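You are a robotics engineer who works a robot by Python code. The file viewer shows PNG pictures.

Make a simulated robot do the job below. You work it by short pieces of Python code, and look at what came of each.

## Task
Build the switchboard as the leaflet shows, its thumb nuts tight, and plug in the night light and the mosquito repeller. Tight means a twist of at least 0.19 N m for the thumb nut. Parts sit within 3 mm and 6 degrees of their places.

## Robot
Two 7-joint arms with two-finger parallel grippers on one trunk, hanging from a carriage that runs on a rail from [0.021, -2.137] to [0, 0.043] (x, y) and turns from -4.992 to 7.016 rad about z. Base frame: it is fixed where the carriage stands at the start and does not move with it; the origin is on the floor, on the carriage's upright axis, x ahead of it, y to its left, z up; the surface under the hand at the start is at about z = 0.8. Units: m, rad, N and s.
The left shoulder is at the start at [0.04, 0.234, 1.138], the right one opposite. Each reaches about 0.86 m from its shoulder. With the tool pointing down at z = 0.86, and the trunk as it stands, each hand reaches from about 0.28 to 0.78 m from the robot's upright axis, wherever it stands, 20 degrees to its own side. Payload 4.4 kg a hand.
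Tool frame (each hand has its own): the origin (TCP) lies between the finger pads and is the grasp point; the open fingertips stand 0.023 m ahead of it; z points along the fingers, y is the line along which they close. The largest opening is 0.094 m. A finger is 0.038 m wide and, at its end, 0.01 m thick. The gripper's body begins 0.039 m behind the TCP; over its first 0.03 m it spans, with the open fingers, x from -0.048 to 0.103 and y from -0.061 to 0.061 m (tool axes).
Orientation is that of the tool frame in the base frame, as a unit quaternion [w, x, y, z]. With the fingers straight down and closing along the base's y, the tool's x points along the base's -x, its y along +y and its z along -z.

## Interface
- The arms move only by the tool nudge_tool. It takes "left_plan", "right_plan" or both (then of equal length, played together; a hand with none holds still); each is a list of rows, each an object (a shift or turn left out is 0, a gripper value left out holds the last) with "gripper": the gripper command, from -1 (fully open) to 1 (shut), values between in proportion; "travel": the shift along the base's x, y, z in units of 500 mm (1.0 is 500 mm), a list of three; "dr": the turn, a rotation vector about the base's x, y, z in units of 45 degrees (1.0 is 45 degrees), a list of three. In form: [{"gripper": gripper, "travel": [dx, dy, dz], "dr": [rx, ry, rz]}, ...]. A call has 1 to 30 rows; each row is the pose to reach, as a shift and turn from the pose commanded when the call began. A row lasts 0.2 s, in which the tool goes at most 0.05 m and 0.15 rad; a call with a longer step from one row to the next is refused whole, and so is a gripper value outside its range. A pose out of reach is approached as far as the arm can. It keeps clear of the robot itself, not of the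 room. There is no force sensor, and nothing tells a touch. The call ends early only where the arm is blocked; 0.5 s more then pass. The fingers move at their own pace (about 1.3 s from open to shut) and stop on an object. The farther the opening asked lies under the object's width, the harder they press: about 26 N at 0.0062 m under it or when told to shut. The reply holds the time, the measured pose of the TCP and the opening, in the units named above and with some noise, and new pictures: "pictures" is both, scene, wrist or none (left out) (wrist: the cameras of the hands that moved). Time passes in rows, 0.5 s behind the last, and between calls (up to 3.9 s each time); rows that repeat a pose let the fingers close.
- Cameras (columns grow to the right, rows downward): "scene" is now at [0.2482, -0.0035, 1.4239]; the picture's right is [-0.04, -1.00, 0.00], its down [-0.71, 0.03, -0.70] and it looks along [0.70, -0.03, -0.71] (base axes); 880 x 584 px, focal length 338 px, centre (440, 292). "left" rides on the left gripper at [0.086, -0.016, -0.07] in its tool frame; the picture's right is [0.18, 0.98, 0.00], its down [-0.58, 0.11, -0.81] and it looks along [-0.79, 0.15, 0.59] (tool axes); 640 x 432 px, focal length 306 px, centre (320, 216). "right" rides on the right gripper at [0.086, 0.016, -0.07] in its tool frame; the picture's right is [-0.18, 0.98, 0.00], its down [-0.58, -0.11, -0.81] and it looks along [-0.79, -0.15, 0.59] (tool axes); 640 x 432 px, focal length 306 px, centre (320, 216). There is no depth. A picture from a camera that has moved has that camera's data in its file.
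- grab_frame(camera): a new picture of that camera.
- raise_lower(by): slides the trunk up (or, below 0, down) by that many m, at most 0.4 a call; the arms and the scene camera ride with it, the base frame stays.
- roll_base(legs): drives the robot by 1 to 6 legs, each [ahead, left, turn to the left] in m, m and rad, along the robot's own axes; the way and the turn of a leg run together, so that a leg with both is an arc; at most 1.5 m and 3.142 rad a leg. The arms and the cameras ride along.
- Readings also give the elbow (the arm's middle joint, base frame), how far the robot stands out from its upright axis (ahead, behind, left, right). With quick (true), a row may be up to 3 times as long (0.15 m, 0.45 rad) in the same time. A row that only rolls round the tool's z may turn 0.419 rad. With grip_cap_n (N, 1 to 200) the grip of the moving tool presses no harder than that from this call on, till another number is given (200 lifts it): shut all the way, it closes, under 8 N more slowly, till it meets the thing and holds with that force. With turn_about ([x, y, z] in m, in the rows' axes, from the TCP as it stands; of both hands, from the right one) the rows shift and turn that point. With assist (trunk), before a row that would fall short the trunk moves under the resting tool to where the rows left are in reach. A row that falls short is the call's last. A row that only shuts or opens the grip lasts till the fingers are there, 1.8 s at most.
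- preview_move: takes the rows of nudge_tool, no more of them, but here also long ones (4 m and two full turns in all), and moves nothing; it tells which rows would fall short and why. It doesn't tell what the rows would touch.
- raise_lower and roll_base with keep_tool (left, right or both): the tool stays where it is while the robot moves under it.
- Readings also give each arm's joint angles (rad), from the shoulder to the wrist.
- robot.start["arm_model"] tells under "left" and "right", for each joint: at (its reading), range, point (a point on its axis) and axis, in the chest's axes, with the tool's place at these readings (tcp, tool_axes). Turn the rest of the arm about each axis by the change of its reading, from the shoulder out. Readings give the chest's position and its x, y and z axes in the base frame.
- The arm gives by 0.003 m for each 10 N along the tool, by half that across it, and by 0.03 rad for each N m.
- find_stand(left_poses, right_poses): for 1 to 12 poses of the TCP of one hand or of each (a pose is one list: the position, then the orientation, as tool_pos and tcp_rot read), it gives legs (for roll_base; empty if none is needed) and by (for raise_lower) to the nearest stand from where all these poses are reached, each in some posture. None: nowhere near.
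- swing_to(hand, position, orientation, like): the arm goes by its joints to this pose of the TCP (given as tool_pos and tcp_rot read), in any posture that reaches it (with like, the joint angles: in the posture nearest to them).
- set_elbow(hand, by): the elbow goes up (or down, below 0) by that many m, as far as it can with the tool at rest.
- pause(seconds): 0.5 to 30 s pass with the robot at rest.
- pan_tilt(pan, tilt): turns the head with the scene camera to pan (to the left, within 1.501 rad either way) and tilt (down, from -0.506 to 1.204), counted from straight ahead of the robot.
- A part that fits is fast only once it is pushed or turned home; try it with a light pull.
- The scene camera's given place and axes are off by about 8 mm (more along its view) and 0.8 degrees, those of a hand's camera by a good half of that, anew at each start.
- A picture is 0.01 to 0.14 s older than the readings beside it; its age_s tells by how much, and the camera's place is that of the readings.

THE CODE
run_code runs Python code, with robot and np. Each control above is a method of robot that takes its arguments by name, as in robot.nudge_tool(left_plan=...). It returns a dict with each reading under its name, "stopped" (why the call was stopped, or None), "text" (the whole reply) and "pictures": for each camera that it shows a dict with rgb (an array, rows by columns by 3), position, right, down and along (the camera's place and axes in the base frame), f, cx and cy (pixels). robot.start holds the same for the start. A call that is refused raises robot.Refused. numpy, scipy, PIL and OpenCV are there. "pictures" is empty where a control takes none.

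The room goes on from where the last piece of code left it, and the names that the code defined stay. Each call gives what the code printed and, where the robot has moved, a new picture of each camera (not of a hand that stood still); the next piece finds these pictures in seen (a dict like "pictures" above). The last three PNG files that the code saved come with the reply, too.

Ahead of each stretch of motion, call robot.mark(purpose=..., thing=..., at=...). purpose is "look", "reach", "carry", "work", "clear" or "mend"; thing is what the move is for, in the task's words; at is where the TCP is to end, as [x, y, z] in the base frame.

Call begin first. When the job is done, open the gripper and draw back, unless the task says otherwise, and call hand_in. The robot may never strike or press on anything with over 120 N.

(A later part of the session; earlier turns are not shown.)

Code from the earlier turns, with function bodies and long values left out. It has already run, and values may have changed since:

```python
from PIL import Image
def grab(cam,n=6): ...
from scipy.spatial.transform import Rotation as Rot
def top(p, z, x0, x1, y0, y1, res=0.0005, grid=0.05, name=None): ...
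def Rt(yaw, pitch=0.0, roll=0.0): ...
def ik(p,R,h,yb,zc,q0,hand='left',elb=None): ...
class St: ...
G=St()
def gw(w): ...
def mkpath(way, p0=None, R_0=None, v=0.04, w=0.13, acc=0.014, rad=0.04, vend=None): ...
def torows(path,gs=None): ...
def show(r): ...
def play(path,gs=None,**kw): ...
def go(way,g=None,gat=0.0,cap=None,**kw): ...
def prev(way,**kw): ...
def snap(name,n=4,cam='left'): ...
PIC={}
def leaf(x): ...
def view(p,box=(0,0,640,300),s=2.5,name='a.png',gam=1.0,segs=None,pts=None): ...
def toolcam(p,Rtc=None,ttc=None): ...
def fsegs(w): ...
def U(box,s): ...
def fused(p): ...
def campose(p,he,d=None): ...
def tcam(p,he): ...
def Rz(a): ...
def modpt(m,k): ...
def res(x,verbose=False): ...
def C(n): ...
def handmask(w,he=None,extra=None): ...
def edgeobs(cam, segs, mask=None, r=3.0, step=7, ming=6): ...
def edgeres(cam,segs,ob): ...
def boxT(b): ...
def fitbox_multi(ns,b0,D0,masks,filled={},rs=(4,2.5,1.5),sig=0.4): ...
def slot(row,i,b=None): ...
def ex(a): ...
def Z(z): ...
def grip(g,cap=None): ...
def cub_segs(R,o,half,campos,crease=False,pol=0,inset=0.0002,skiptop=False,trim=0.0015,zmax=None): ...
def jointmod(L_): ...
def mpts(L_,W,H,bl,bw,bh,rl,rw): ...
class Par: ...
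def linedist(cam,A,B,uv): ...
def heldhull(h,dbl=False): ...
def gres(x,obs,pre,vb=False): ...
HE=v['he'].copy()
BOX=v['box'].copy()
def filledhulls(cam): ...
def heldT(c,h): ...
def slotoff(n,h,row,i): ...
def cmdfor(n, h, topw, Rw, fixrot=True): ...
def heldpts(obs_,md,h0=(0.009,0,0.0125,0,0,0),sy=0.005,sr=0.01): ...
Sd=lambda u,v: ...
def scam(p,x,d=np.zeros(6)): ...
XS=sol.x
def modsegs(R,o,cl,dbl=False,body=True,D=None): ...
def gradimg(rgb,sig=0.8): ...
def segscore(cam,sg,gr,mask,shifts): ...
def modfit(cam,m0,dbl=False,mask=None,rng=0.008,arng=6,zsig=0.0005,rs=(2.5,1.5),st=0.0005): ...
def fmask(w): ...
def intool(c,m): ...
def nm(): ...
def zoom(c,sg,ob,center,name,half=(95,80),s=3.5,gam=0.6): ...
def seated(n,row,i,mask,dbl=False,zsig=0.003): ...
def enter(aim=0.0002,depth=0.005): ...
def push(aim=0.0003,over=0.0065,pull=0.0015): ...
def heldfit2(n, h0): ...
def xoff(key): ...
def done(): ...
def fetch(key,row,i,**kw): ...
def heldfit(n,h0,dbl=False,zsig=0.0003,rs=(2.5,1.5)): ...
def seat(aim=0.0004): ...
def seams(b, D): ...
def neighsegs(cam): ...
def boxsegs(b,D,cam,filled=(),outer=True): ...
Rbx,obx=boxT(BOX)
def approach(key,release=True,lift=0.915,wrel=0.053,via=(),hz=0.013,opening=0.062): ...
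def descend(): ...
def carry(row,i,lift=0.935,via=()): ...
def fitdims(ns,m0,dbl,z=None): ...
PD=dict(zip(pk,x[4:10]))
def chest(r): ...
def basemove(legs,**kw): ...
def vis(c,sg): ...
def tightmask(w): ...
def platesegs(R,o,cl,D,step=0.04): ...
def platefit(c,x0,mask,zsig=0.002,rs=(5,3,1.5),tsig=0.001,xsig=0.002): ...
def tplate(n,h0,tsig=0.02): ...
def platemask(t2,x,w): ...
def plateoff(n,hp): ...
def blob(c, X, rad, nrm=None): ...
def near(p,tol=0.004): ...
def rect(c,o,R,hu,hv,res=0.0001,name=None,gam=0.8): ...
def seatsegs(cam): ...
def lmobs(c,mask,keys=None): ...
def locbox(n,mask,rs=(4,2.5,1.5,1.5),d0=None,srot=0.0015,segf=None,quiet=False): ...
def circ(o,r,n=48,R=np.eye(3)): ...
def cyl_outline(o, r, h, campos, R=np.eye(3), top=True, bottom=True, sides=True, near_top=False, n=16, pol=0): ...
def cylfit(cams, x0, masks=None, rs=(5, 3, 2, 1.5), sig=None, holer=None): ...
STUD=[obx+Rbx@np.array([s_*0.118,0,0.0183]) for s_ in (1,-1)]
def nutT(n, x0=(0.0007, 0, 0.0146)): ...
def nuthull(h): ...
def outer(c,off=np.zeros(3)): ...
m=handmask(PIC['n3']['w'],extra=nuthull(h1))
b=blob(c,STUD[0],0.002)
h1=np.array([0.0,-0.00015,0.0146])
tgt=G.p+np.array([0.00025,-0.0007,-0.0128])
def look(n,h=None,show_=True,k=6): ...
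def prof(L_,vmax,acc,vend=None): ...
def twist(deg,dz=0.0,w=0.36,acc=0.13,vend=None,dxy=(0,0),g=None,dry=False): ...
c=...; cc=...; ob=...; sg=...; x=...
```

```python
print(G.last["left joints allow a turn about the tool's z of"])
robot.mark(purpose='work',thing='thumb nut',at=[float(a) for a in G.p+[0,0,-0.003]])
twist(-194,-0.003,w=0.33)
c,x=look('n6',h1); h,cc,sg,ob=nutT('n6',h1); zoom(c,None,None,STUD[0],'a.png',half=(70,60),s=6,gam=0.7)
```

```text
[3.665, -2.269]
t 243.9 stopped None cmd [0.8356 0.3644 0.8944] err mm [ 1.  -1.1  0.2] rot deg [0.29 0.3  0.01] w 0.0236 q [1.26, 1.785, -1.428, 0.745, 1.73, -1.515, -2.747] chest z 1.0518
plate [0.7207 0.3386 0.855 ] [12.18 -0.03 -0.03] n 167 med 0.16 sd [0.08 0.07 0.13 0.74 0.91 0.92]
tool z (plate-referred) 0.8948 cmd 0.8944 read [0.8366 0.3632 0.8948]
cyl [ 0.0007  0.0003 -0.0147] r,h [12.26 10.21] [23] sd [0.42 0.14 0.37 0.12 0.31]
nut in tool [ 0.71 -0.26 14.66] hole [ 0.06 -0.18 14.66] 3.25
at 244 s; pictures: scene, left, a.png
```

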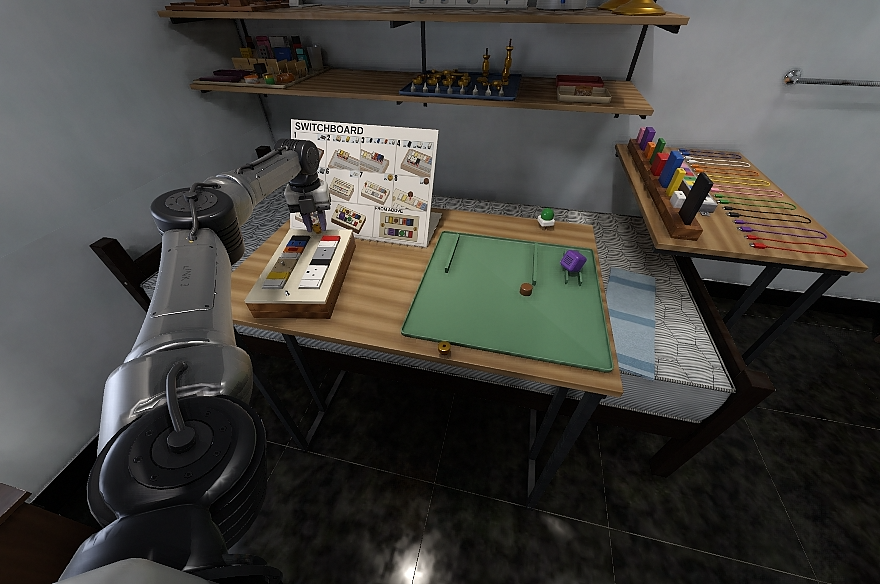

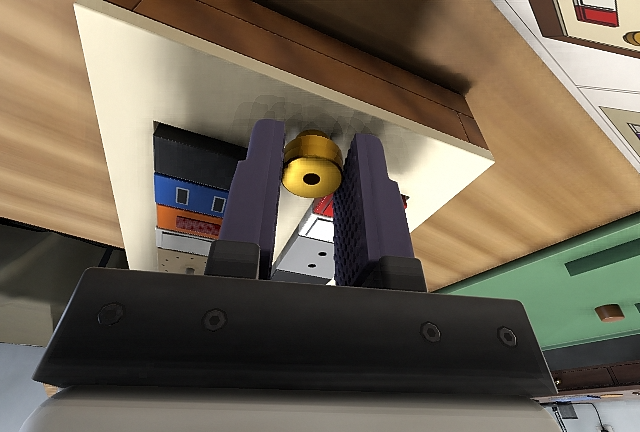

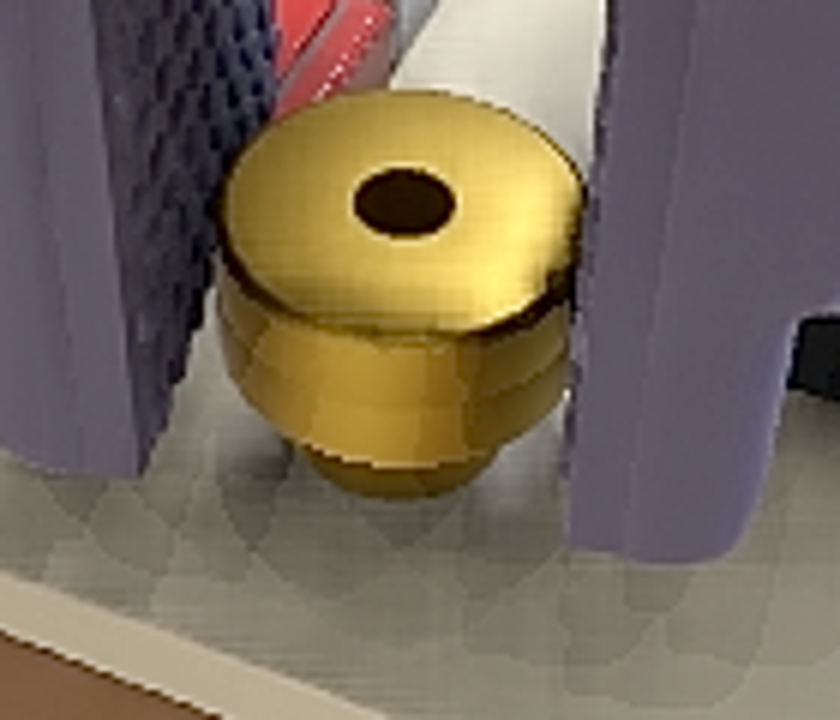

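```python
robot.mark(purpose='work',thing='thumb nut',at=[float(a) for a in G.p])
grip(gw(0.034))
twist(316,-0.001,w=0.41,acc=0.17)
c,x=look('n7',h1); h,cc,sg,ob=nutT('n7',h1-[0,0,0.001]); zoom(cc,sg,ob,np.diag([1,-1,-1.])@h,'a.png',half=(70,60),s=6,gam=0.7)
```

```text
t 244.7 stopped None cmd [0.8356 0.3644 0.8944] err mm [ 0.2 -0.4  0.6] rot deg [0.31 0.18 0.01] w 0.0335 q [1.26, 1.791, -1.429, 0.756, 1.73, -1.513, -2.742] chest z 1.0519
t 248.1 stopped None cmd [0.8356 0.3644 0.8934] err mm [ 0.3 -0.1  1.5] rot deg [0.19 0.43 0.08] w 0.0335 q [1.176, 1.789, -1.417, 0.747, 1.794, -1.482, 2.765] chest z 1.0584
plate [0.721  0.338  0.8541] [12.86 -0.   -0.01] n 165 med 0.13 sd [0.06 0.08 0.12 0.69 0.9  0.89]
tool z (plate-referred) 0.8959 cmd 0.8934 read [0.8357 0.3643 0.8951]
cyl [-0.0001 -0.0006 -0.0136] r,h [12.3   9.69] [24] sd [0.44 0.11 0.37 0.1  0.29]
nut in tool [-0.14  0.59 13.58] hole None None
at 248 s; pictures: scene, left, a.png
```

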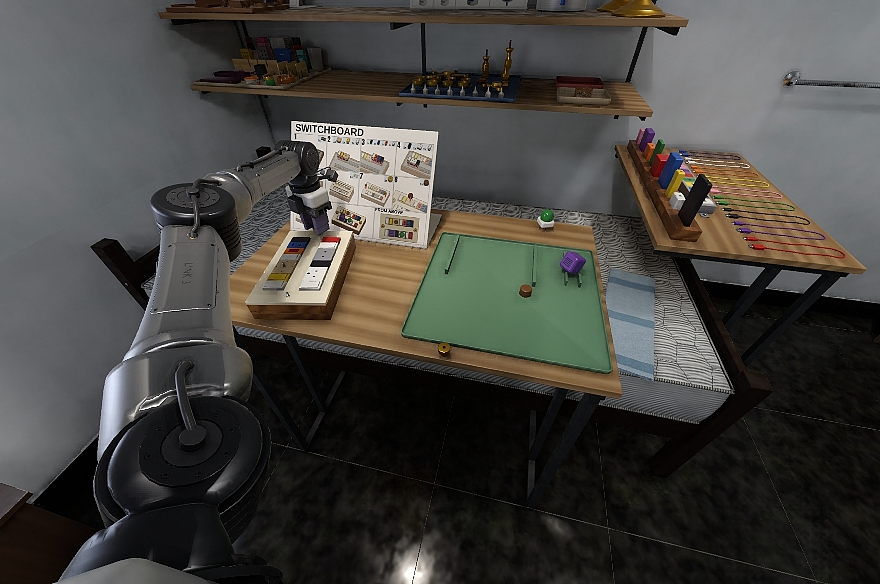

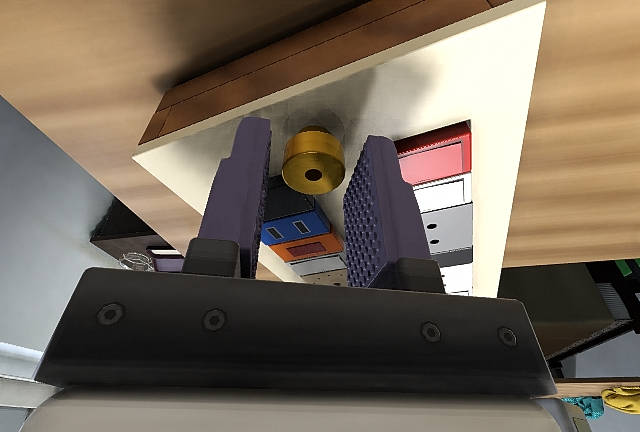

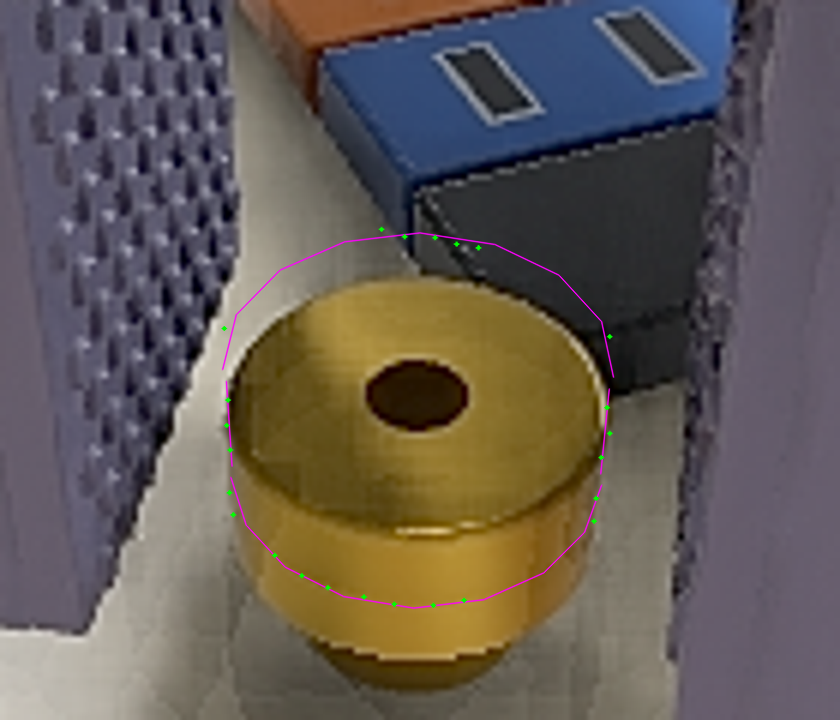

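```python
def nutT(n,x0=(0.0,0,0.0146),zs=0.0004,xs=0.002,ys=0.0005,rs=(4,2.5,1.5)):
    p=PIC[n]; tc=tcam(p,HE); F=np.diag([1,-1,-1.]); cc=dict(tc)
    for k in('position','right','down','along'): cc[k]=F@tc[k]
    x=np.r_[F@np.array(x0),0.01227,0.01025]; m=tightmask(p['w']+0.001)
    x,sg,ob=cylfit([cc],x,[m],rs=rs,sig=[xs,ys,zs,0.00005,0.0001])
    b=blob(cc,x[:3],0.0032); h=F@x[:3]; print('nut in tool',(h*1000).round(2),'hole',None if b is None else ((F@b[0])*1000).round(2), None if b is None else round(b[1]*1000,2))
    return h,cc,sg[0],ob[0]
h,cc,sg,ob=nutT('n7',(0.001,0.0006,0.0165),zs=0.003,xs=0.003,ys=0.002); zoom(cc,sg,ob,np.diag([1,-1,-1.])@h,'a.png',half=(70,60),s=6,gam=0.7)
c=C('n7'); print(c['t']+c['R']@h, 'nut top above plate', (c['t']+c['R']@h)[2]-x[2], 'xy rel plate',(c['t']+c['R']@h)[:2]-x[:2])
for n_ in('n4','n6'): nutT(n_,h1,zs=0.003,xs=0.003,ys=0.002)
```

```text
cyl [ 0.0013 -0.0004 -0.0163] r,h [12.27 10.28] [40] sd [0.42 0.09 0.42 0.05 0.1 ]
nut in tool [ 1.28  0.38 16.35] hole [ 0.68  0.51 16.35] 3.27
[0.8367 0.3635 0.8787] nut top above plate 0.024575018832200368 xy rel plate [0.1157 0.0255]
cyl [ 0.0003  0.0002 -0.0145] r,h [12.27 10.26] [23] sd [0.48 0.14 0.47 0.05 0.1 ]
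nut in tool [ 0.29 -0.25 14.5 ] hole [-0.28 -0.15 14.5 ] 3.25
cyl [ 0.0006  0.0002 -0.0148] r,h [12.27 10.25] [23] sd [0.49 0.15 0.49 0.05 0.1 ]
nut in tool [ 0.56 -0.24 14.8 ] hole [-0.09 -0.16 14.8 ] 3.25
at 248 s; pictures: a.png
```

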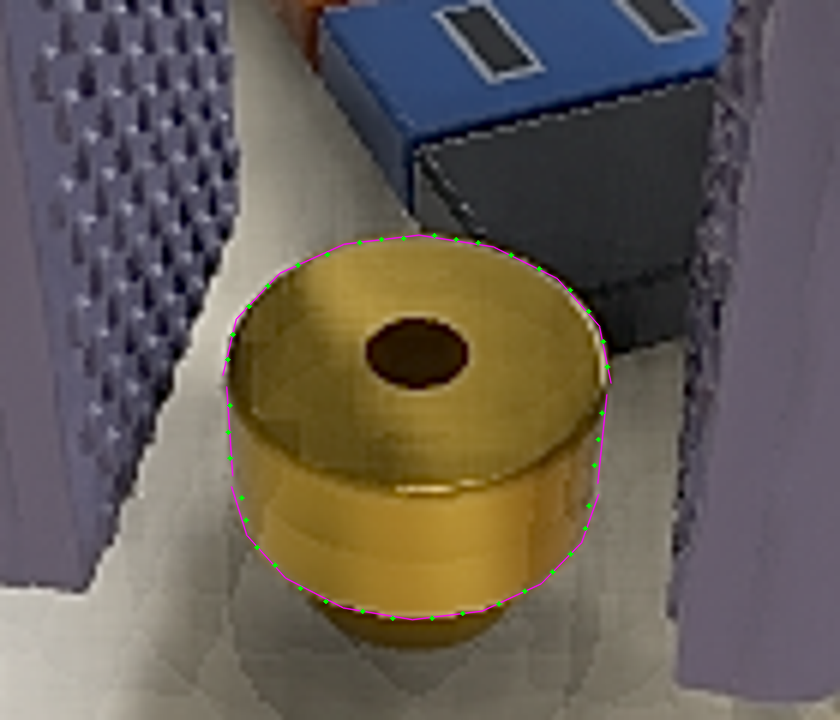

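```python
d=G.R@np.array([0.0006,0.0003,0.0028])
go([(G.p+d,G.R)],v=0.005,acc=0.004)
grip(1.0)
c,x=look('n8',h1); h,cc,sg,ob=nutT('n8',(0.0005,0,0.0135),zs=0.003,xs=0.003,ys=0.002); print('nut top above plate',(c['t']+c['R']@h)[2]-x[2])
robot.mark(purpose='work',thing='thumb nut',at=[float(a) for a in G.p+[0,0,-0.003]])
twist(-200,-0.003,w=0.33)
c,x=look('n9',h); h,cc,sg,ob=nutT('n9',h,zs=0.003,xs=0.003,ys=0.002); print('nut top above plate',(c['t']+c['R']@h)[2]-x[2]); zoom(cc,None,None,np.diag([1,-1,-1.])@h,'a.png',half=(70,60),s=6,gam=0.7)
```

```text
t 248.6 stopped None cmd [0.8361 0.3639 0.8906] err mm [-0.3  0.   1.8] rot deg [ 0.44  0.5  -0.15] w 0.0335 q [1.175, 1.787, -1.426, 0.745, 1.799, -1.477, 2.761] chest z 1.058
t 249.4 stopped None cmd [0.8361 0.3639 0.8906] err mm [ 1.3 -1.6  2.2] rot deg [ 0.44  0.5  -0.15] w 0.024 q [1.173, 1.782, -1.422, 0.738, 1.798, -1.478, 2.758] chest z 1.058
plate [0.7206 0.3378 0.8561] [12.61 -0.01 -0.  ] n 166 med 0.15 sd [0.06 0.09 0.14 0.71 0.9  0.93]
tool z (plate-referred) 0.8917 cmd 0.8906 read [0.8368 0.3626 0.8929]
cyl [-0.      0.0003 -0.012 ] r,h [12.27 10.26] [24] sd [0.48 0.14 0.45 0.05 0.1 ]
nut in tool [-0.02 -0.32 12.01] hole [-0.66 -0.08 12.01] 3.22
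nut top above plate 0.024784166717092715
t 252.4 stopped None cmd [0.8361 0.3639 0.8876] err mm [-0.9  0.5  2.3] rot deg [-0.29 -0.14 -0.35] w 0.024 q [1.253, 1.798, -1.466, 0.766, 1.773, -1.478, -0.721] chest z 1.056
plate [0.7224 0.3387 0.854 ] [12.72 -0.1   0.03] n 116 med 0.33 sd [0.18 0.17 0.15 1.73 0.79 0.96]
tool z (plate-referred) 0.8916 cmd 0.8876 read [0.8352 0.3646 0.8907]
cyl [-0.      0.0002 -0.0121] r,h [12.27 10.26] [24] sd [0.48 0.15 0.45 0.05 0.1 ]
nut in tool [-0.01 -0.16 12.05] hole [-0.75 -0.09 12.05] 3.24
nut top above plate 0.024620925346664824
at 252 s; pictures: scene, left, a.png
```

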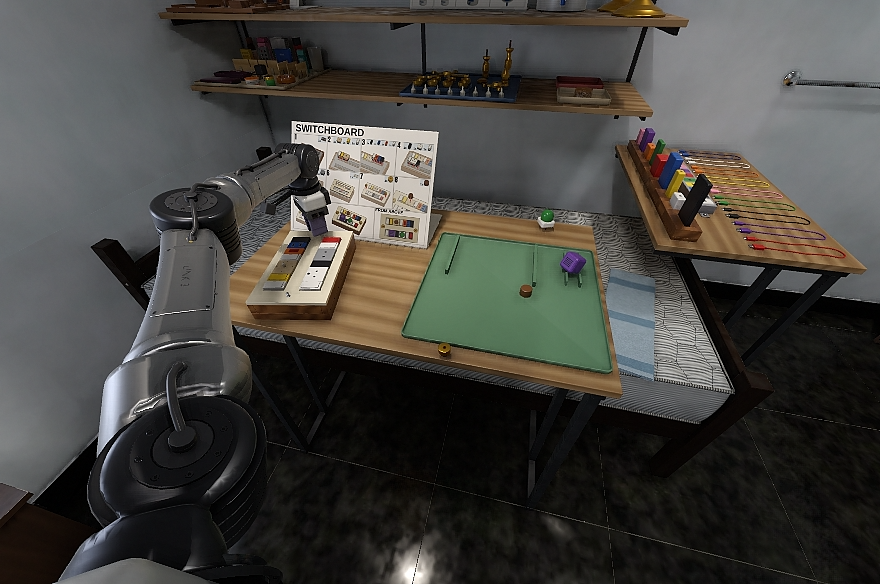

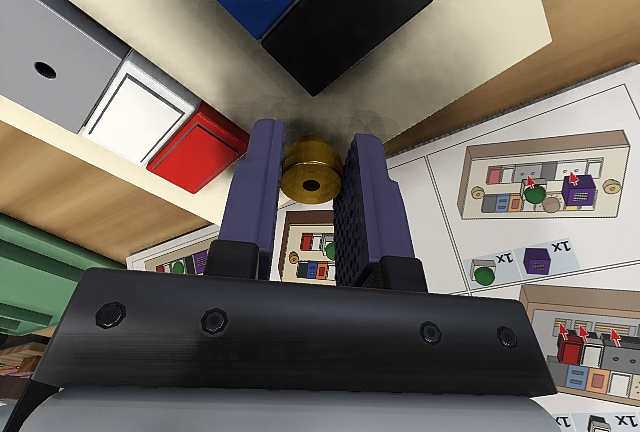

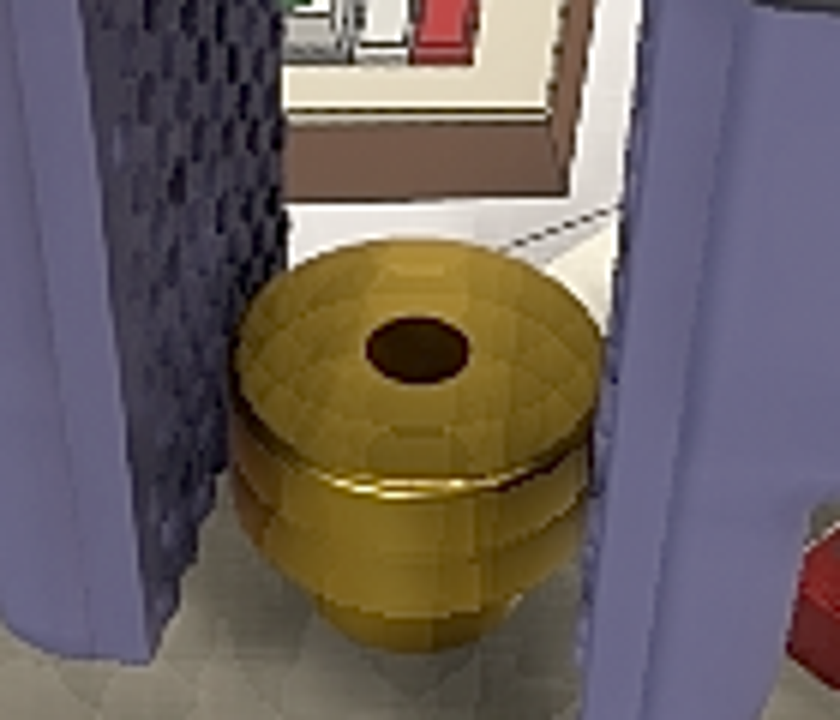

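```python
robot.mark(purpose='work',thing='thumb nut',at=[float(a) for a in G.p+[0,0,0.002]])
twist(-120,0.002,w=0.38,dxy=(-0.0003,0.0003))
def meas(n,h0):
    c,x=look(n,h0); h,cc,sg,ob=nutT(n,h0,zs=0.003,xs=0.003,ys=0.002,rs=(6,4,2.5,1.5)); X=c['t']+c['R']@h
    print('>>> nut top above plate %.2f'%((X[2]-x[2])*1000),'xy rel plate',((X[:2]-x[:2])*1000).round(2),'plate yaw %.2f'%np.degrees(x[3])); return h
h=meas('n10',h)
grip(gw(0.034)); h_=meas('n11',h)
```

```text
t 254.5 stopped None cmd [0.8358 0.3642 0.8896] err mm [ 0.7 -0.3  2.6] rot deg [ 0.28  0.4  -0.3 ] w 0.024 q [1.279, 1.78, -1.471, 0.74, 1.744, -1.499, -2.824] chest z 1.056
plate [0.7205 0.3386 0.8566] [12.37 -0.01 -0.02] n 153 med 0.09 sd [0.07 0.07 0.12 0.77 0.92 0.91]
tool z (plate-referred) 0.8906 cmd 0.8896 read [0.8365 0.3638 0.8923]
cyl [ 0.0005  0.0003 -0.0114] r,h [12.27 10.26] [25] sd [0.47 0.14 0.44 0.05 0.1 ]
nut in tool [ 0.53 -0.33 11.36] hole [ 0.01 -0.2  11.36] 3.19
>>> nut top above plate 24.30 xy rel plate [116.36  25.72] plate yaw 12.37
t 255.2 stopped None cmd [0.8358 0.3642 0.8896] err mm [ 1.2 -0.3  1.4] rot deg [ 0.17  0.38 -0.42] w 0.0339 q [1.279, 1.784, -1.471, 0.749, 1.744, -1.497, -2.822] chest z 1.0571
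plate [0.7218 0.3384 0.8555] [12.62 -0.03 -0.05] n 149 med 0.13 sd [0.07 0.08 0.13 0.79 0.94 0.93]
tool z (plate-referred) 0.8905 cmd 0.8896 read [0.8366 0.3635 0.8911]
cyl [ 0.0015  0.0004 -0.0114] r,h [12.27 10.27] [42] sd [0.41 0.09 0.39 0.05 0.09]
nut in tool [ 1.52 -0.42 11.42] hole [ 0.94 -0.42 11.42] 3.21
>>> nut top above plate 24.15 xy rel plate [116.01  26.04] plate yaw 12.62
at 255 s; pictures: scene, left
```

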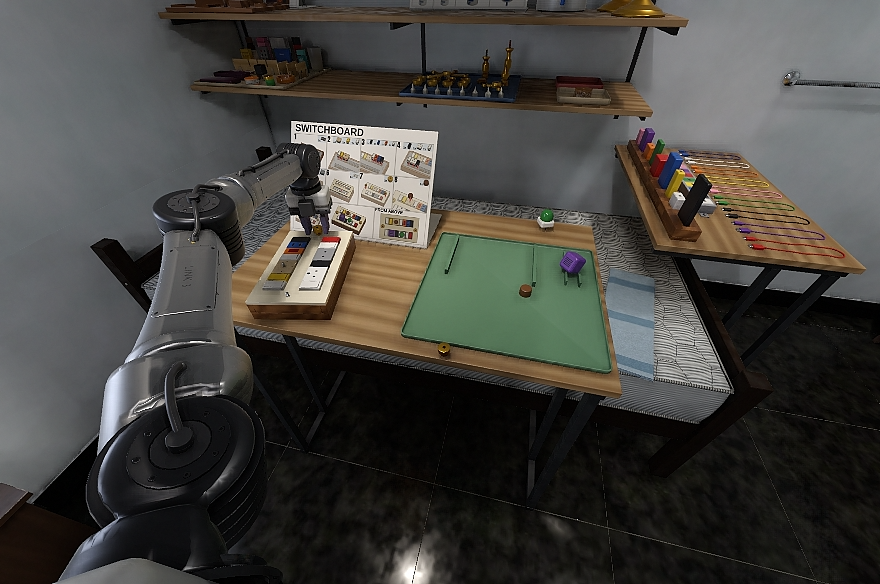

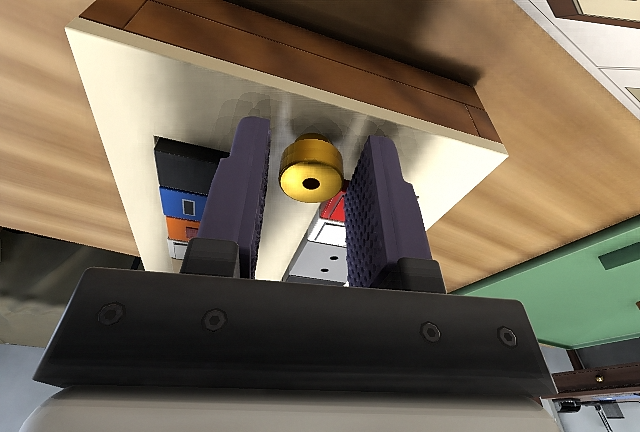

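```python
import io,contextlib
def quiet(f,*a,**k):
    with contextlib.redirect_stdout(io.StringIO()): return f(*a,**k)
PF={}
def nutm(n,h0=(0.0003,0,0.0125),s_=1,new=True):
    if new: snap(n,6)
    w=PIC[n]['w']; c=C(n); h0=np.array(h0)
    m=handmask(w,extra=nuthull(h0)+nuthull(h0+[0.001,0,0.002]))
    x,sg,ob=quiet(platefit,c,np.r_[obx+[0,-0.0004,0.0075],BOX[3]+0.003],m,zsig=0.0015,tsig=0.003)
    h,cc,sg,ob=quiet(nutT,n,h0,zs=0.003,xs=0.003,ys=0.002,rs=(8,5,3,1.5))
    F=np.diag([1,-1,-1.]); b=blob(cc,F@h,0.0032); hb_=h if b is None else F@b[0]
    RP=Rz(x[3])@Rot.from_rotvec([x[4],x[5],0]).as_matrix()
    a=RP.T@(c['position']-x[:3]); d=RP.T@(c['t']+c['R']@hb_-c['position']); ax=np.array([0.118*s_,0])
    t=(ax-a[:2])@d[:2]/(d[:2]@d[:2]); X=a+t*d
    tl=RP.T@(c['t']-x[:3]); Rl=RP.T@c['R']; yaw=np.degrees(np.arctan2(-Rl[1,0],-Rl[0,0])); Rc=PIC[n]['cmd'][1]; yc=np.degrees(np.arctan2(-Rc[1,0],-Rc[0,0]))
    ht=c['R'].T@(x[:3]+RP@X-c['t']); PF[n]=dict(z=X[2],h=ht,tl=tl,lag=(yaw-yc+12.75+180)%360-180)
    print(n,'yawcmd %.0f'%yc,'nut top %.2f'%(X[2]*1000),'side %.2f'%(np.linalg.norm(X[:2]-ax)*1000),'| in tool',(ht*1000).round(2),'| tcp-cmd z %.2f'%((tl[2]+0.85495-PIC[n]['cmd'][0][2])*1000),'| yaw lag %.3f'%PF[n]['lag'],'w',w,'n',len(ob))
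    return ht
for n_,hz in(('n4',14.6),('n5',14.6),('n6',14.6),('n7',16),('n8',12),('n9',12),('n10',12),('n11',12)): nutm(n_,(0.0003,0,hz/1000),new=False)
```

```text
n4 yawcmd 158 nut top 31.46 side 0.65 | in tool [ 0.27 -0.23 13.98] | tcp-cmd z 2.19 | yaw lag -0.182 w 0.0236 n 23
n5 yawcmd 38 nut top 26.63 side 0.27 | in tool [-2.58  0.18 16.5 ] | tcp-cmd z 0.66 | yaw lag -0.094 w 0.0236 n 23
n6 yawcmd -156 nut top 24.72 side 0.29 | in tool [-0.3  -0.12 15.01] | tcp-cmd z 0.27 | yaw lag 0.512 w 0.0236 n 23
n7 yawcmd 160 nut top 24.33 side 0.65 | in tool [ 0.47  0.54 16.55] | tcp-cmd z 2.43 | yaw lag -0.058 w 0.0335 n 40
n8 yawcmd 160 nut top 24.33 side 0.63 | in tool [-1.13 -0.01 12.43] | tcp-cmd z 1.10 | yaw lag 0.014 w 0.024 n 24
n9 yawcmd -40 nut top 23.79 side 1.16 | in tool [-2.85  0.23 13.95] | tcp-cmd z 5.08 | yaw lag 0.500 w 0.024 n 24
n10 yawcmd -160 nut top 23.65 side 0.15 | in tool [-0.64 -0.1  11.94] | tcp-cmd z 0.94 | yaw lag 0.213 w 0.024 n 25
n11 yawcmd -160 nut top 23.70 side 0.16 | in tool [ 0.6  -0.37 11.73] | tcp-cmd z 0.78 | yaw lag -0.144 w 0.0339 n 43
at 255 s; pictures: none, as the robot has not moved
```

```python
def stroke(k,dzup=0.0,dxy=(0,0),deg=320,dz=-0.0009,s_=1,back=None,opn=True):
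    twist(deg if back is None else back,dzup,w=0.41,acc=0.17,dxy=dxy); quiet(grip,1.0)
    nutm(k+'a',s_=s_)
    r=twist(-deg,dz,w=0.40,acc=0.15); nutm(k+'b',s_=s_)
    if opn: quiet(grip,gw(0.034)); nutm(k+'c',s_=s_)
    return r
robot.mark(purpose='work',thing='thumb nut',at=[0.836,0.3643,0.888])
stroke('m1',0.0008,(0.0001,0.0))
if 22.2<PF['m1c']['z']*1000<23.3:
    stroke('m2')
    if 21.3<PF['m2c']['z']*1000<22.4: stroke('m3')
```

```text
t 258.8 stopped None cmd [0.8359 0.3642 0.8904] err mm [-1.  -1.1  1.3] rot deg [0.17 0.32 0.3 ] w 0.0339 q [1.121, 1.794, -1.405, 0.756, 1.834, -1.463, 2.766] chest z 1.0557
m1a yawcmd 160 nut top 23.51 side 0.64 | in tool [ 0.33  0.02 12.8 ] | tcp-cmd z 0.86 | yaw lag 0.297 w 0.0235 n 25
t 263.3 stopped None cmd [0.8359 0.3642 0.8895] err mm [-0.2 -0.7  2. ] rot deg [ 0.05  0.36 -0.08] w 0.0235 q [1.276, 1.784, -1.456, 0.745, 1.738, -1.508, -2.819] chest z 1.0535
m1b yawcmd -160 nut top 22.89 side 0.32 | in tool [ 0.57 -0.14 12.6 ] | tcp-cmd z 0.94 | yaw lag 0.294 w 0.0235 n 25
m1c yawcmd -160 nut top 22.88 side 0.29 | in tool [ 0.72 -1.75 12.55] | tcp-cmd z 0.87 | yaw lag -0.004 w 0.0347 n 40
t 267.9 stopped None cmd [0.8359 0.3642 0.8895] err mm [ 0.7 -1.6  1.7] rot deg [0.31 0.41 0.08] w 0.0347 q [1.07, 1.791, -1.375, 0.749, 1.854, -1.457, 2.761] chest z 1.0535
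m2a yawcmd 160 nut top 22.63 side 0.59 | in tool [-0.6  -0.02 13.01] | tcp-cmd z 1.09 | yaw lag -0.148 w 0.0241 n 24
t 272.2 stopped None cmd [0.8359 0.3642 0.8886] err mm [ 1.1 -0.3  1.6] rot deg [ 0.41  0.31 -0.3 ] w 0.024 q [1.265, 1.785, -1.463, 0.749, 1.747, -1.496, -2.819] chest z 1.0538
m2b yawcmd -160 nut top 21.99 side 0.28 | in tool [-0.28 -0.13 12.75] | tcp-cmd z 1.09 | yaw lag 0.469 w 0.024 n 24
m2c yawcmd -160 nut top 21.90 side 0.18 | in tool [ 1.06 -0.4  12.53] | tcp-cmd z 0.78 | yaw lag -0.142 w 0.0337 n 41
t 276.7 stopped None cmd [0.8359 0.3642 0.8886] err mm [ 0.2 -0.7  2. ] rot deg [ 0.38  0.17 -0.17] w 0.0337 q [1.131, 1.792, -1.408, 0.756, 1.824, -1.461, 2.763] chest z 1.0522
m3a yawcmd 160 nut top 21.71 side 0.60 | in tool [-0.13 -0.02 12.56] | tcp-cmd z 0.62 | yaw lag 0.090 w 0.0238 n 25
t 281.0 stopped None cmd [0.8359 0.3642 0.8877] err mm [-0.2 -1.1  1.4] rot deg [0.17 0.38 0.04] w 0.0238 q [1.262, 1.785, -1.461, 0.747, 1.752, -1.494, -2.82] chest z 1.0522
m3b yawcmd -160 nut top 21.07 side 0.25 | in tool [ 0.13 -0.13 12.33] | tcp-cmd z 0.64 | yaw lag 0.343 w 0.0238 n 25
m3c yawcmd -160 nut top 21.04 side 0.22 | in tool [ 0.12 -0.11 12.3 ] | tcp-cmd z 0.59 | yaw lag 0.009 w 0.0339 n 40
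at 282 s; pictures: scene
```

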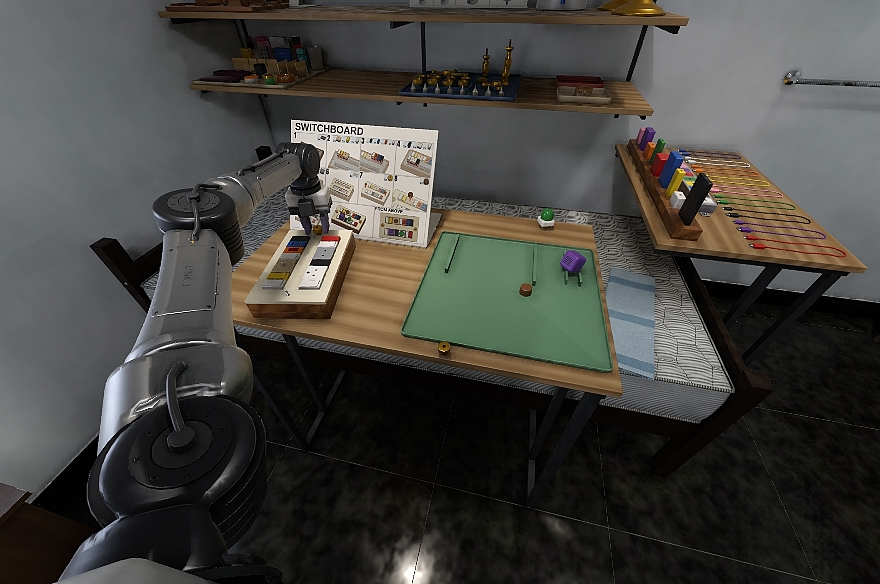

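```python
def tabletop(n,x0,x1,y0,y1,z=0.800,res=0.0005):
    c=C(n); m=handmask(PIC[n]['w'],extra=nuthull(np.array([0.0003,0,0.0125])))
    x,sg,ob=quiet(platefit,c,np.r_[obx+[0,-0.0004,0.0075],BOX[3]+0.003],m,zsig=0.0015,tsig=0.003)
    RP=Rz(x[3])@Rot.from_rotvec([x[4],x[5],0]).as_matrix(); A=Rz(np.radians(12.7))@RP.T; o=obx+[0,-0.0004,0.0073]
    cc=dict(c); cc['position']=o+A@(c['position']-x[:3])
    for k in('right','down','along'): cc[k]=A@c[k]
    return top(cc,z,x0,x1,y0,y1,res,grid=0)
ims=[tabletop(n_,0.55,0.92,0.0,0.30,0.804) for n_ in('n6','n11','m1b','m1c','m2b','m2c','m3b','m3c')]
Image.fromarray(np.hstack([ims[0],ims[-1]])).save('a.png')
ims2=[tabletop(n_,0.45,0.92,0.0,0.60,0.80,0.001) for n_ in('n3','n7','n8','m1a','m2a','m3a')]
Image.fromarray(np.hstack([ims2[0],ims2[-1]])).save('b.png')
```

```text
at 282 s; pictures: a.png, b.png
```

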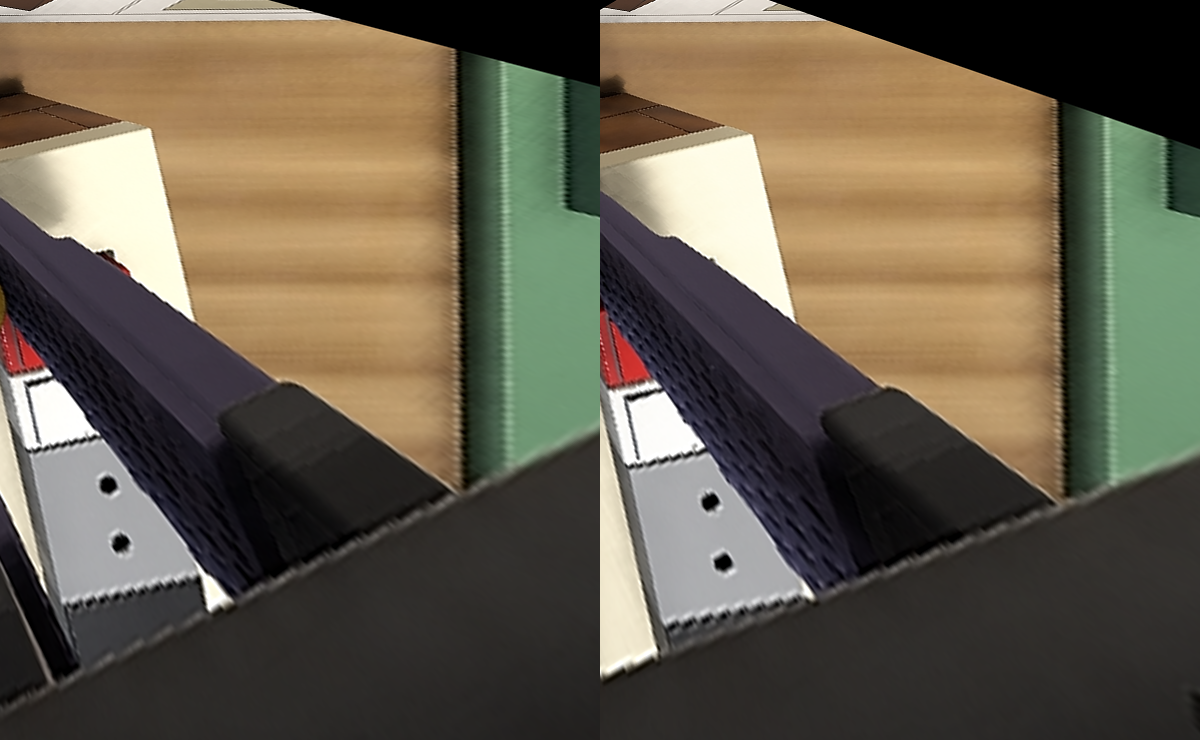

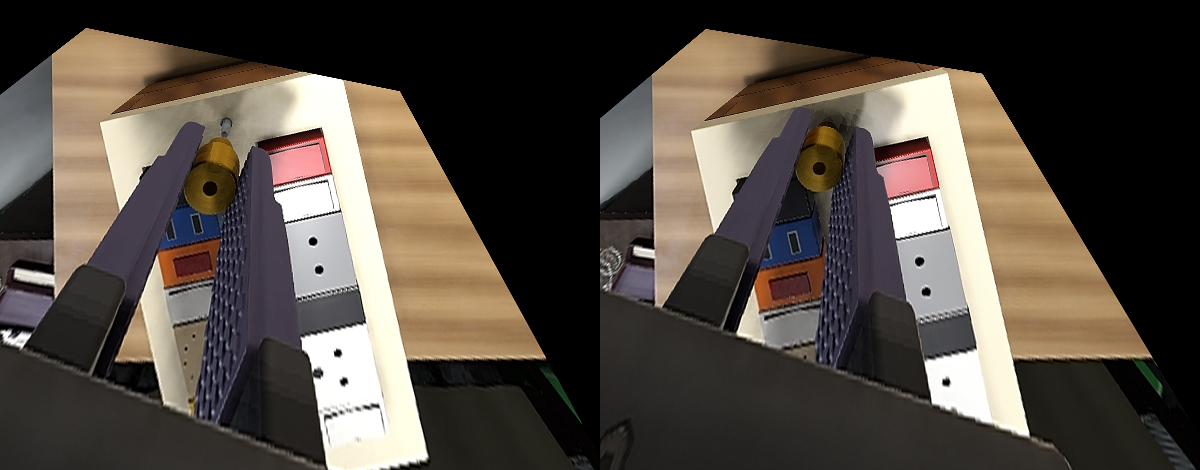

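```python
def edgepos(pr):
    g=np.abs(np.diff(pr.astype(float),axis=0)).sum(1); b=np.argmax(g); lo=max(b-3,0); w=np.clip(g[lo:b+4]-0.4*g[b],0,None); return (w*np.arange(lo,lo+len(w))).sum()/w.sum()
for im,n_ in zip(ims,('n6','n11','m1b','m1c','m2b','m2c','m3b','m3c')):
    print(n_,'leaflet x %.2f'%(0.5*edgepos(im[17:35,20:200].mean(1))),'mat y %.2f %.2f'%(0.5*edgepos(im[120:220,440:466].mean(0)),0.5*edgepos(im[380:470,440:466].mean(0))))
for im,n_ in zip(ims2,('n3','n7','n8','m1a','m2a','m3a')):
    print(n_,'table left y %.2f'%edgepos(im[90:190,40:65].mean(0)),'front x %.2f'%edgepos(im[345:372,440:530].mean(1)))
```

```text
n6 leaflet x 1.86 mat y 8.25 9.90
n11 leaflet x 1.87 mat y 9.26 11.11
m1b leaflet x 1.95 mat y 7.90 9.51
m1c leaflet x 1.98 mat y 8.25 9.89
m2b leaflet x 1.90 mat y 8.35 10.11
m2c leaflet x 1.93 mat y 9.35 11.34
m3b leaflet x 1.94 mat y 8.39 10.27
m3c leaflet x 2.00 mat y 8.73 10.71
n3 table left y 12.00 front x 13.16
n7 table left y 11.43 front x 12.95
n8 table left y 11.86 front x 12.93
m1a table left y 12.00 front x 11.95
m2a table left y 12.00 front x 11.94
m3a table left y 12.00 front x 12.52
at 282 s; pictures: none, as the robot has not moved
```

```python
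robot.mark(purpose='work',thing='thumb nut',at=[0.8359,0.3642,0.887])
twist(320,0.0005,w=0.41,acc=0.17); quiet(grip,1.0,cap=15); nutm('m4a')
twist(-320,-0.0009,w=0.40,acc=0.15); nutm('m4b')
quiet(grip,gw(0.034)); nutm('m4c')
zoom(C('m4c'),None,None,STUD[0],'a.png',half=(70,60),s=6,gam=0.7)
```

```text
t 285.4 stopped None cmd [0.8359 0.3642 0.8882] err mm [-0.2 -0.9  1.7] rot deg [ 0.27  0.19 -0.15] w 0.0339 q [1.175, 1.787, -1.436, 0.75, 1.812, -1.466, 2.761] chest z 1.0558
m4a yawcmd 160 nut top 20.86 side 0.57 | in tool [-0.18 -0.01 13.33] | tcp-cmd z 0.93 | yaw lag 0.149 w 0.0238 n 24
t 289.9 stopped None cmd [0.8359 0.3642 0.8873] err mm [-0.8 -1.2  2.4] rot deg [0.19 0.27 0.04] w 0.0239 q [1.285, 1.787, -1.484, 0.754, 1.751, -1.489, -2.812] chest z 1.0558
m4b yawcmd -160 nut top 20.68 side 0.29 | in tool [ 0.91 -0.12 12.59] | tcp-cmd z 0.92 | yaw lag 0.513 w 0.0239 n 25
m4c yawcmd -160 nut top 20.66 side 0.28 | in tool [ 0.87 -0.13 12.58] | tcp-cmd z 0.90 | yaw lag 0.214 w 0.0338 n 40
at 291 s; pictures: scene, a.png
```

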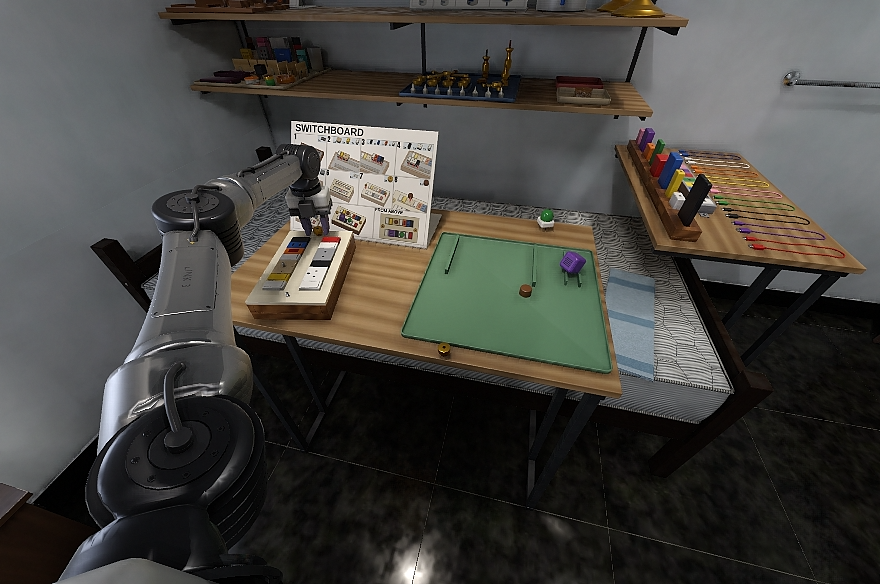

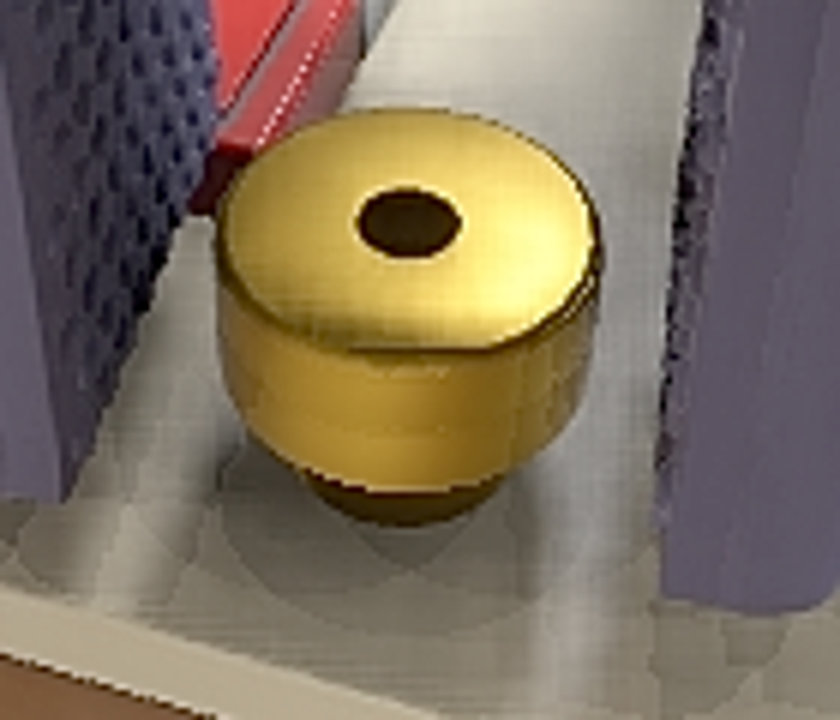

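```python
L_=[robot.grab_frame(camera='left') for i in range(5)]
for r in L_: print(r.get('clock'),r.get('left_tcp_rot'),r.get('left_joint angles'),r['pictures']['left']['right'],r['pictures']['left']['position'])
print(L_[0]['text'])
for n_ in ['n6','n7','n8','n10','n11']+[k+j for k in('m1','m2','m3','m4') for j in 'abc']:
    c=C(n_); Rc=PIC[n_]['cmd'][1]; e=np.degrees(Rot.from_matrix(c['R']@Rc.T).as_rotvec()); print(n_,'lag %.3f'%PF[n_]['lag'],'read %.3f'%e[2],'flex %.3f'%(PF[n_]['lag']-e[2]),PIC[n_]['q'][6])
```

```text
None None None [ 0.5106 -0.8598 -0.0061] [0.911  0.4075 0.9602]
None None None [ 0.5106 -0.8598 -0.0061] [0.911  0.4075 0.9602]
None None None [ 0.5106 -0.8598 -0.0061] [0.911  0.4075 0.9602]
None None None [ 0.5106 -0.8598 -0.0061] [0.911  0.4075 0.9602]
None None None [ 0.5106 -0.8598 -0.0061] [0.911  0.4075 0.9602]
taken
n6 lag 0.512 read -0.058 flex 0.569 -2.747
n7 lag -0.058 read 0.066 flex -0.124 2.765
n8 lag 0.014 read -0.105 flex 0.119 2.758
n10 lag 0.213 read -0.184 flex 0.397 -2.824
n11 lag -0.144 read -0.271 flex 0.126 -2.822
m1a lag 0.297 read 0.152 flex 0.145 2.763
m1b lag 0.294 read -0.073 flex 0.367 -2.819
m1c lag -0.004 read -0.153 flex 0.149 -2.817
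m2a lag -0.148 read -0.237 flex 0.088 2.754
m2b lag 0.469 read -0.180 flex 0.649 -2.819
m2c lag -0.142 read -0.225 flex 0.084 -2.819
m3a lag 0.090 read -0.106 flex 0.196 2.765
m3b lag 0.343 read -0.061 flex 0.404 -2.82
m3c lag 0.009 read -0.123 flex 0.132 -2.822
m4a lag 0.149 read -0.039 flex 0.189 2.766
m4b lag 0.513 read 0.082 flex 0.431 -2.812
m4c lag 0.214 read 0.008 flex 0.206 -2.813
at 291 s; pictures: none, as the robot has not moved
```

```python
robot.mark(purpose='work',thing='thumb nut',at=[0.8361,0.3641,0.887])
twist(125,0.0004,w=0.41,acc=0.17,dxy=(0.0002,-0.0001)); quiet(grip,1.0,cap=200); nutm('m5a')
twist(-25,-0.0004,w=0.2,acc=0.1); nutm('m5m')
if abs(PF['m5m']['lag']-PF['m5a']['lag'])<1.5:
    twist(-100,-0.0004,w=0.25,acc=0.1); nutm('m5b')
    quiet(grip,gw(0.034)); nutm('m5c')
    for n_ in ['m5a','m5m','m5b','m5c']:
        c=C(n_); Rc=PIC[n_]['cmd'][1]; e=np.degrees(Rot.from_matrix(c['R']@Rc.T).as_rotvec()); print(n_,'lag %.3f'%PF[n_]['lag'],'read %.3f'%e[2],'flex %.3f'%(PF[n_]['lag']-e[2]),PIC[n_]['q'][6])
    zoom(C('m5c'),None,None,STUD[0],'a.png',half=(70,60),s=6,gam=0.7)
```

```text
t 292.5 stopped None cmd [0.8361 0.3641 0.8877] err mm [ 1.1 -1.   2.8] rot deg [-0.57 -0.3   0.09] w 0.0338 q [1.168, 1.796, -1.407, 0.752, 1.81, -1.475, -0.641] chest z 1.049
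m5a yawcmd -35 nut top 20.38 side 1.01 | in tool [ 0.   -0.04 13.85] | tcp-cmd z 1.49 | yaw lag 0.066 w 0.0234 n 23
t 294.5 stopped None cmd [0.8361 0.3641 0.8873] err mm [ 1.2 -1.4  3.1] rot deg [-0.61  0.09  0.16] w 0.0234 q [1.18, 1.792, -1.41, 0.745, 1.803, -1.484, -1.08] chest z 1.049
m5m yawcmd -60 nut top 20.61 side 0.29 | in tool [ 1.81 -0.3  12.29] | tcp-cmd z 0.56 | yaw lag 0.698 w 0.0234 n 23
t 296.6 stopped None cmd [0.8361 0.3641 0.8869] err mm [-1.5 -1.4  1.6] rot deg [ 0.11  0.72 -0.3 ] w 0.0241 q [1.216, 1.785, -1.422, 0.742, 1.765, -1.504, -2.826] chest z 1.049
m5b yawcmd -160 nut top 20.61 side 0.28 | in tool [ 0.65 -0.14 12.49] | tcp-cmd z 1.16 | yaw lag 0.882 w 0.0241 n 25
m5c yawcmd -160 nut top 20.63 side 0.31 | in tool [ 0.78 -1.46 12.4 ] | tcp-cmd z 1.08 | yaw lag -0.162 w 0.034 n 41
m5a lag 0.066 read -0.008 flex 0.074 -0.641
m5m lag 0.698 read 0.073 flex 0.625 -1.08
m5b lag 0.882 read -0.204 flex 1.086 -2.826
m5c lag -0.162 read -0.252 flex 0.090 -2.826
at 297 s; pictures: scene, a.png
```

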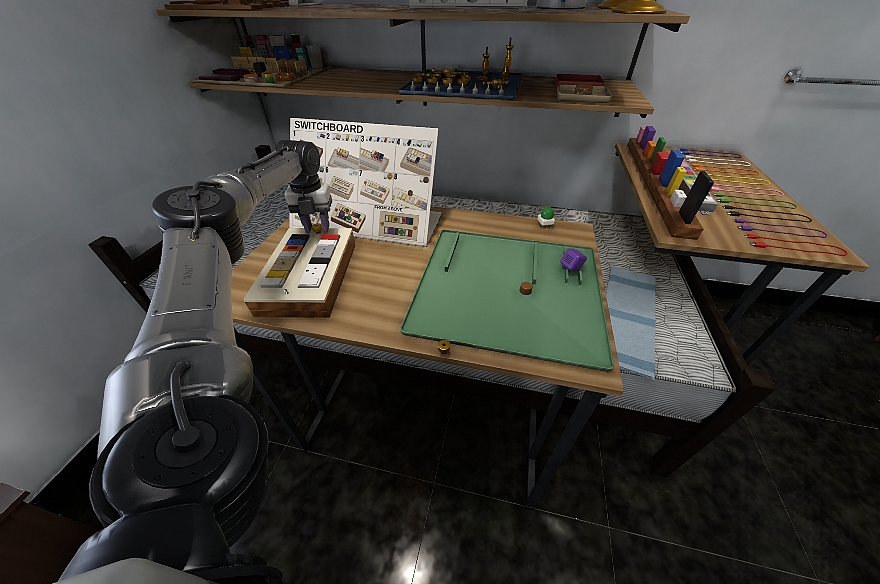

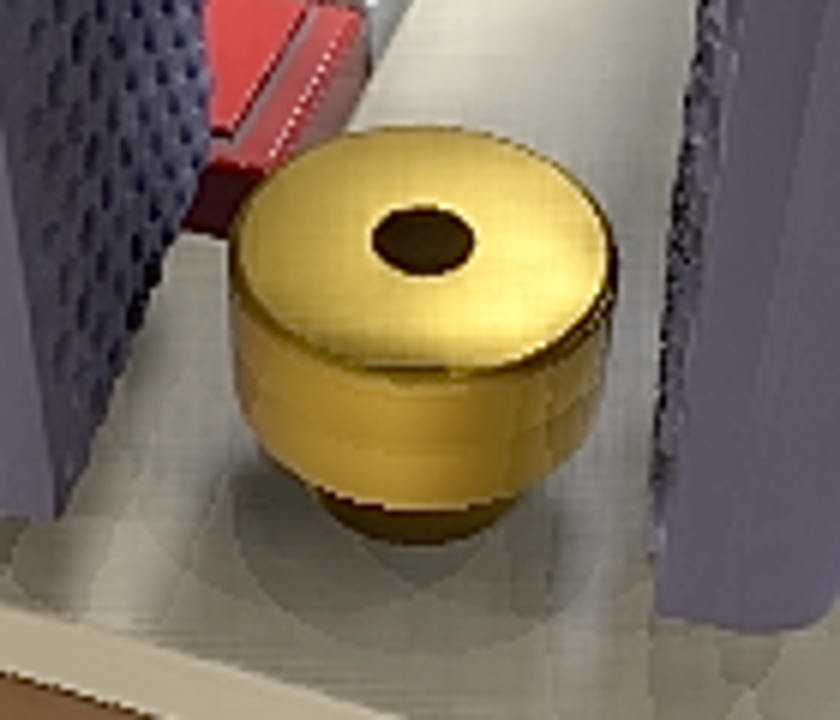

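```python
print(XS)
ps=grab('scene',8); cs=scam(ps,XS); PIC['s7']=ps
top(cs,0.82,0.52,0.66,-0.11,0.04,0.0002,0.02,'a.png')
Image.fromarray(cs['rgb'][325:375,415:475]).resize((900,750),Image.BICUBIC).save('b.png')
for yw in (90,120,150,170,180):
    q,e,el=ik((0.577,-0.035,0.834),Rt(yw),-58.3,0,1.05,np.array([1.0,1.5,-1.4,1.6,1.7,-1.2,np.radians(yw+30)]))
    q2,e2,el=ik((0.6055,0.3133,0.90),Rt(yw),-58.3,0,1.05,np.array([1.0,1.7,-1.4,1.4,1.7,-1.4,np.radians(yw)]))
    print(yw,q.round(2),round(e,4),q2.round(2),round(e2,4))
```

```text
[ 0.0096  0.0001 -0.0057  0.0055 -0.0026 -0.0006 -0.0004 -0.0003 -0.0001 -0.0004 -0.0003  0.0003  0.0003  0.0001  0.0003  0.0004  0.0002 -0.0002  0.8999
 -0.2104  0.8265  0.5774 -0.0352  0.8191  0.803  -0.2919  0.8392  0.699  -0.296   0.8416  1.0993 -0.2239  0.8441]
90 [-0.37  2.32 -0.39  2.18  1.91 -0.55  3.  ] 0.0 [ 1.13  2.44 -1.52  1.95  1.81 -1.22  2.06] 0.0
120 [-0.53  2.57 -0.49  2.17  2.51 -0.29  3.  ] 0.0004 [ 1.13  2.44 -1.52  1.95  1.81 -1.22  2.59] 0.0
150 [-0.52  2.57 -0.54  2.18  2.86 -0.24  3.  ] 0.0041 [ 0.79  2.46 -1.52  1.95  2.02 -0.95  3.  ] 0.0
170 [-0.39  2.42 -0.6   2.2   2.86 -0.18  3.  ] 0.0106 [ 0.34  2.47 -1.53  1.95  2.49 -0.64  3.  ] 0.0
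180 [-0.31  2.35 -0.65  2.22  2.86 -0.12  3.  ] 0.0138 [ 0.21  2.48 -1.53  1.95  2.7  -0.58  3.  ] 0.0
at 297 s; pictures: a.png, b.png
```

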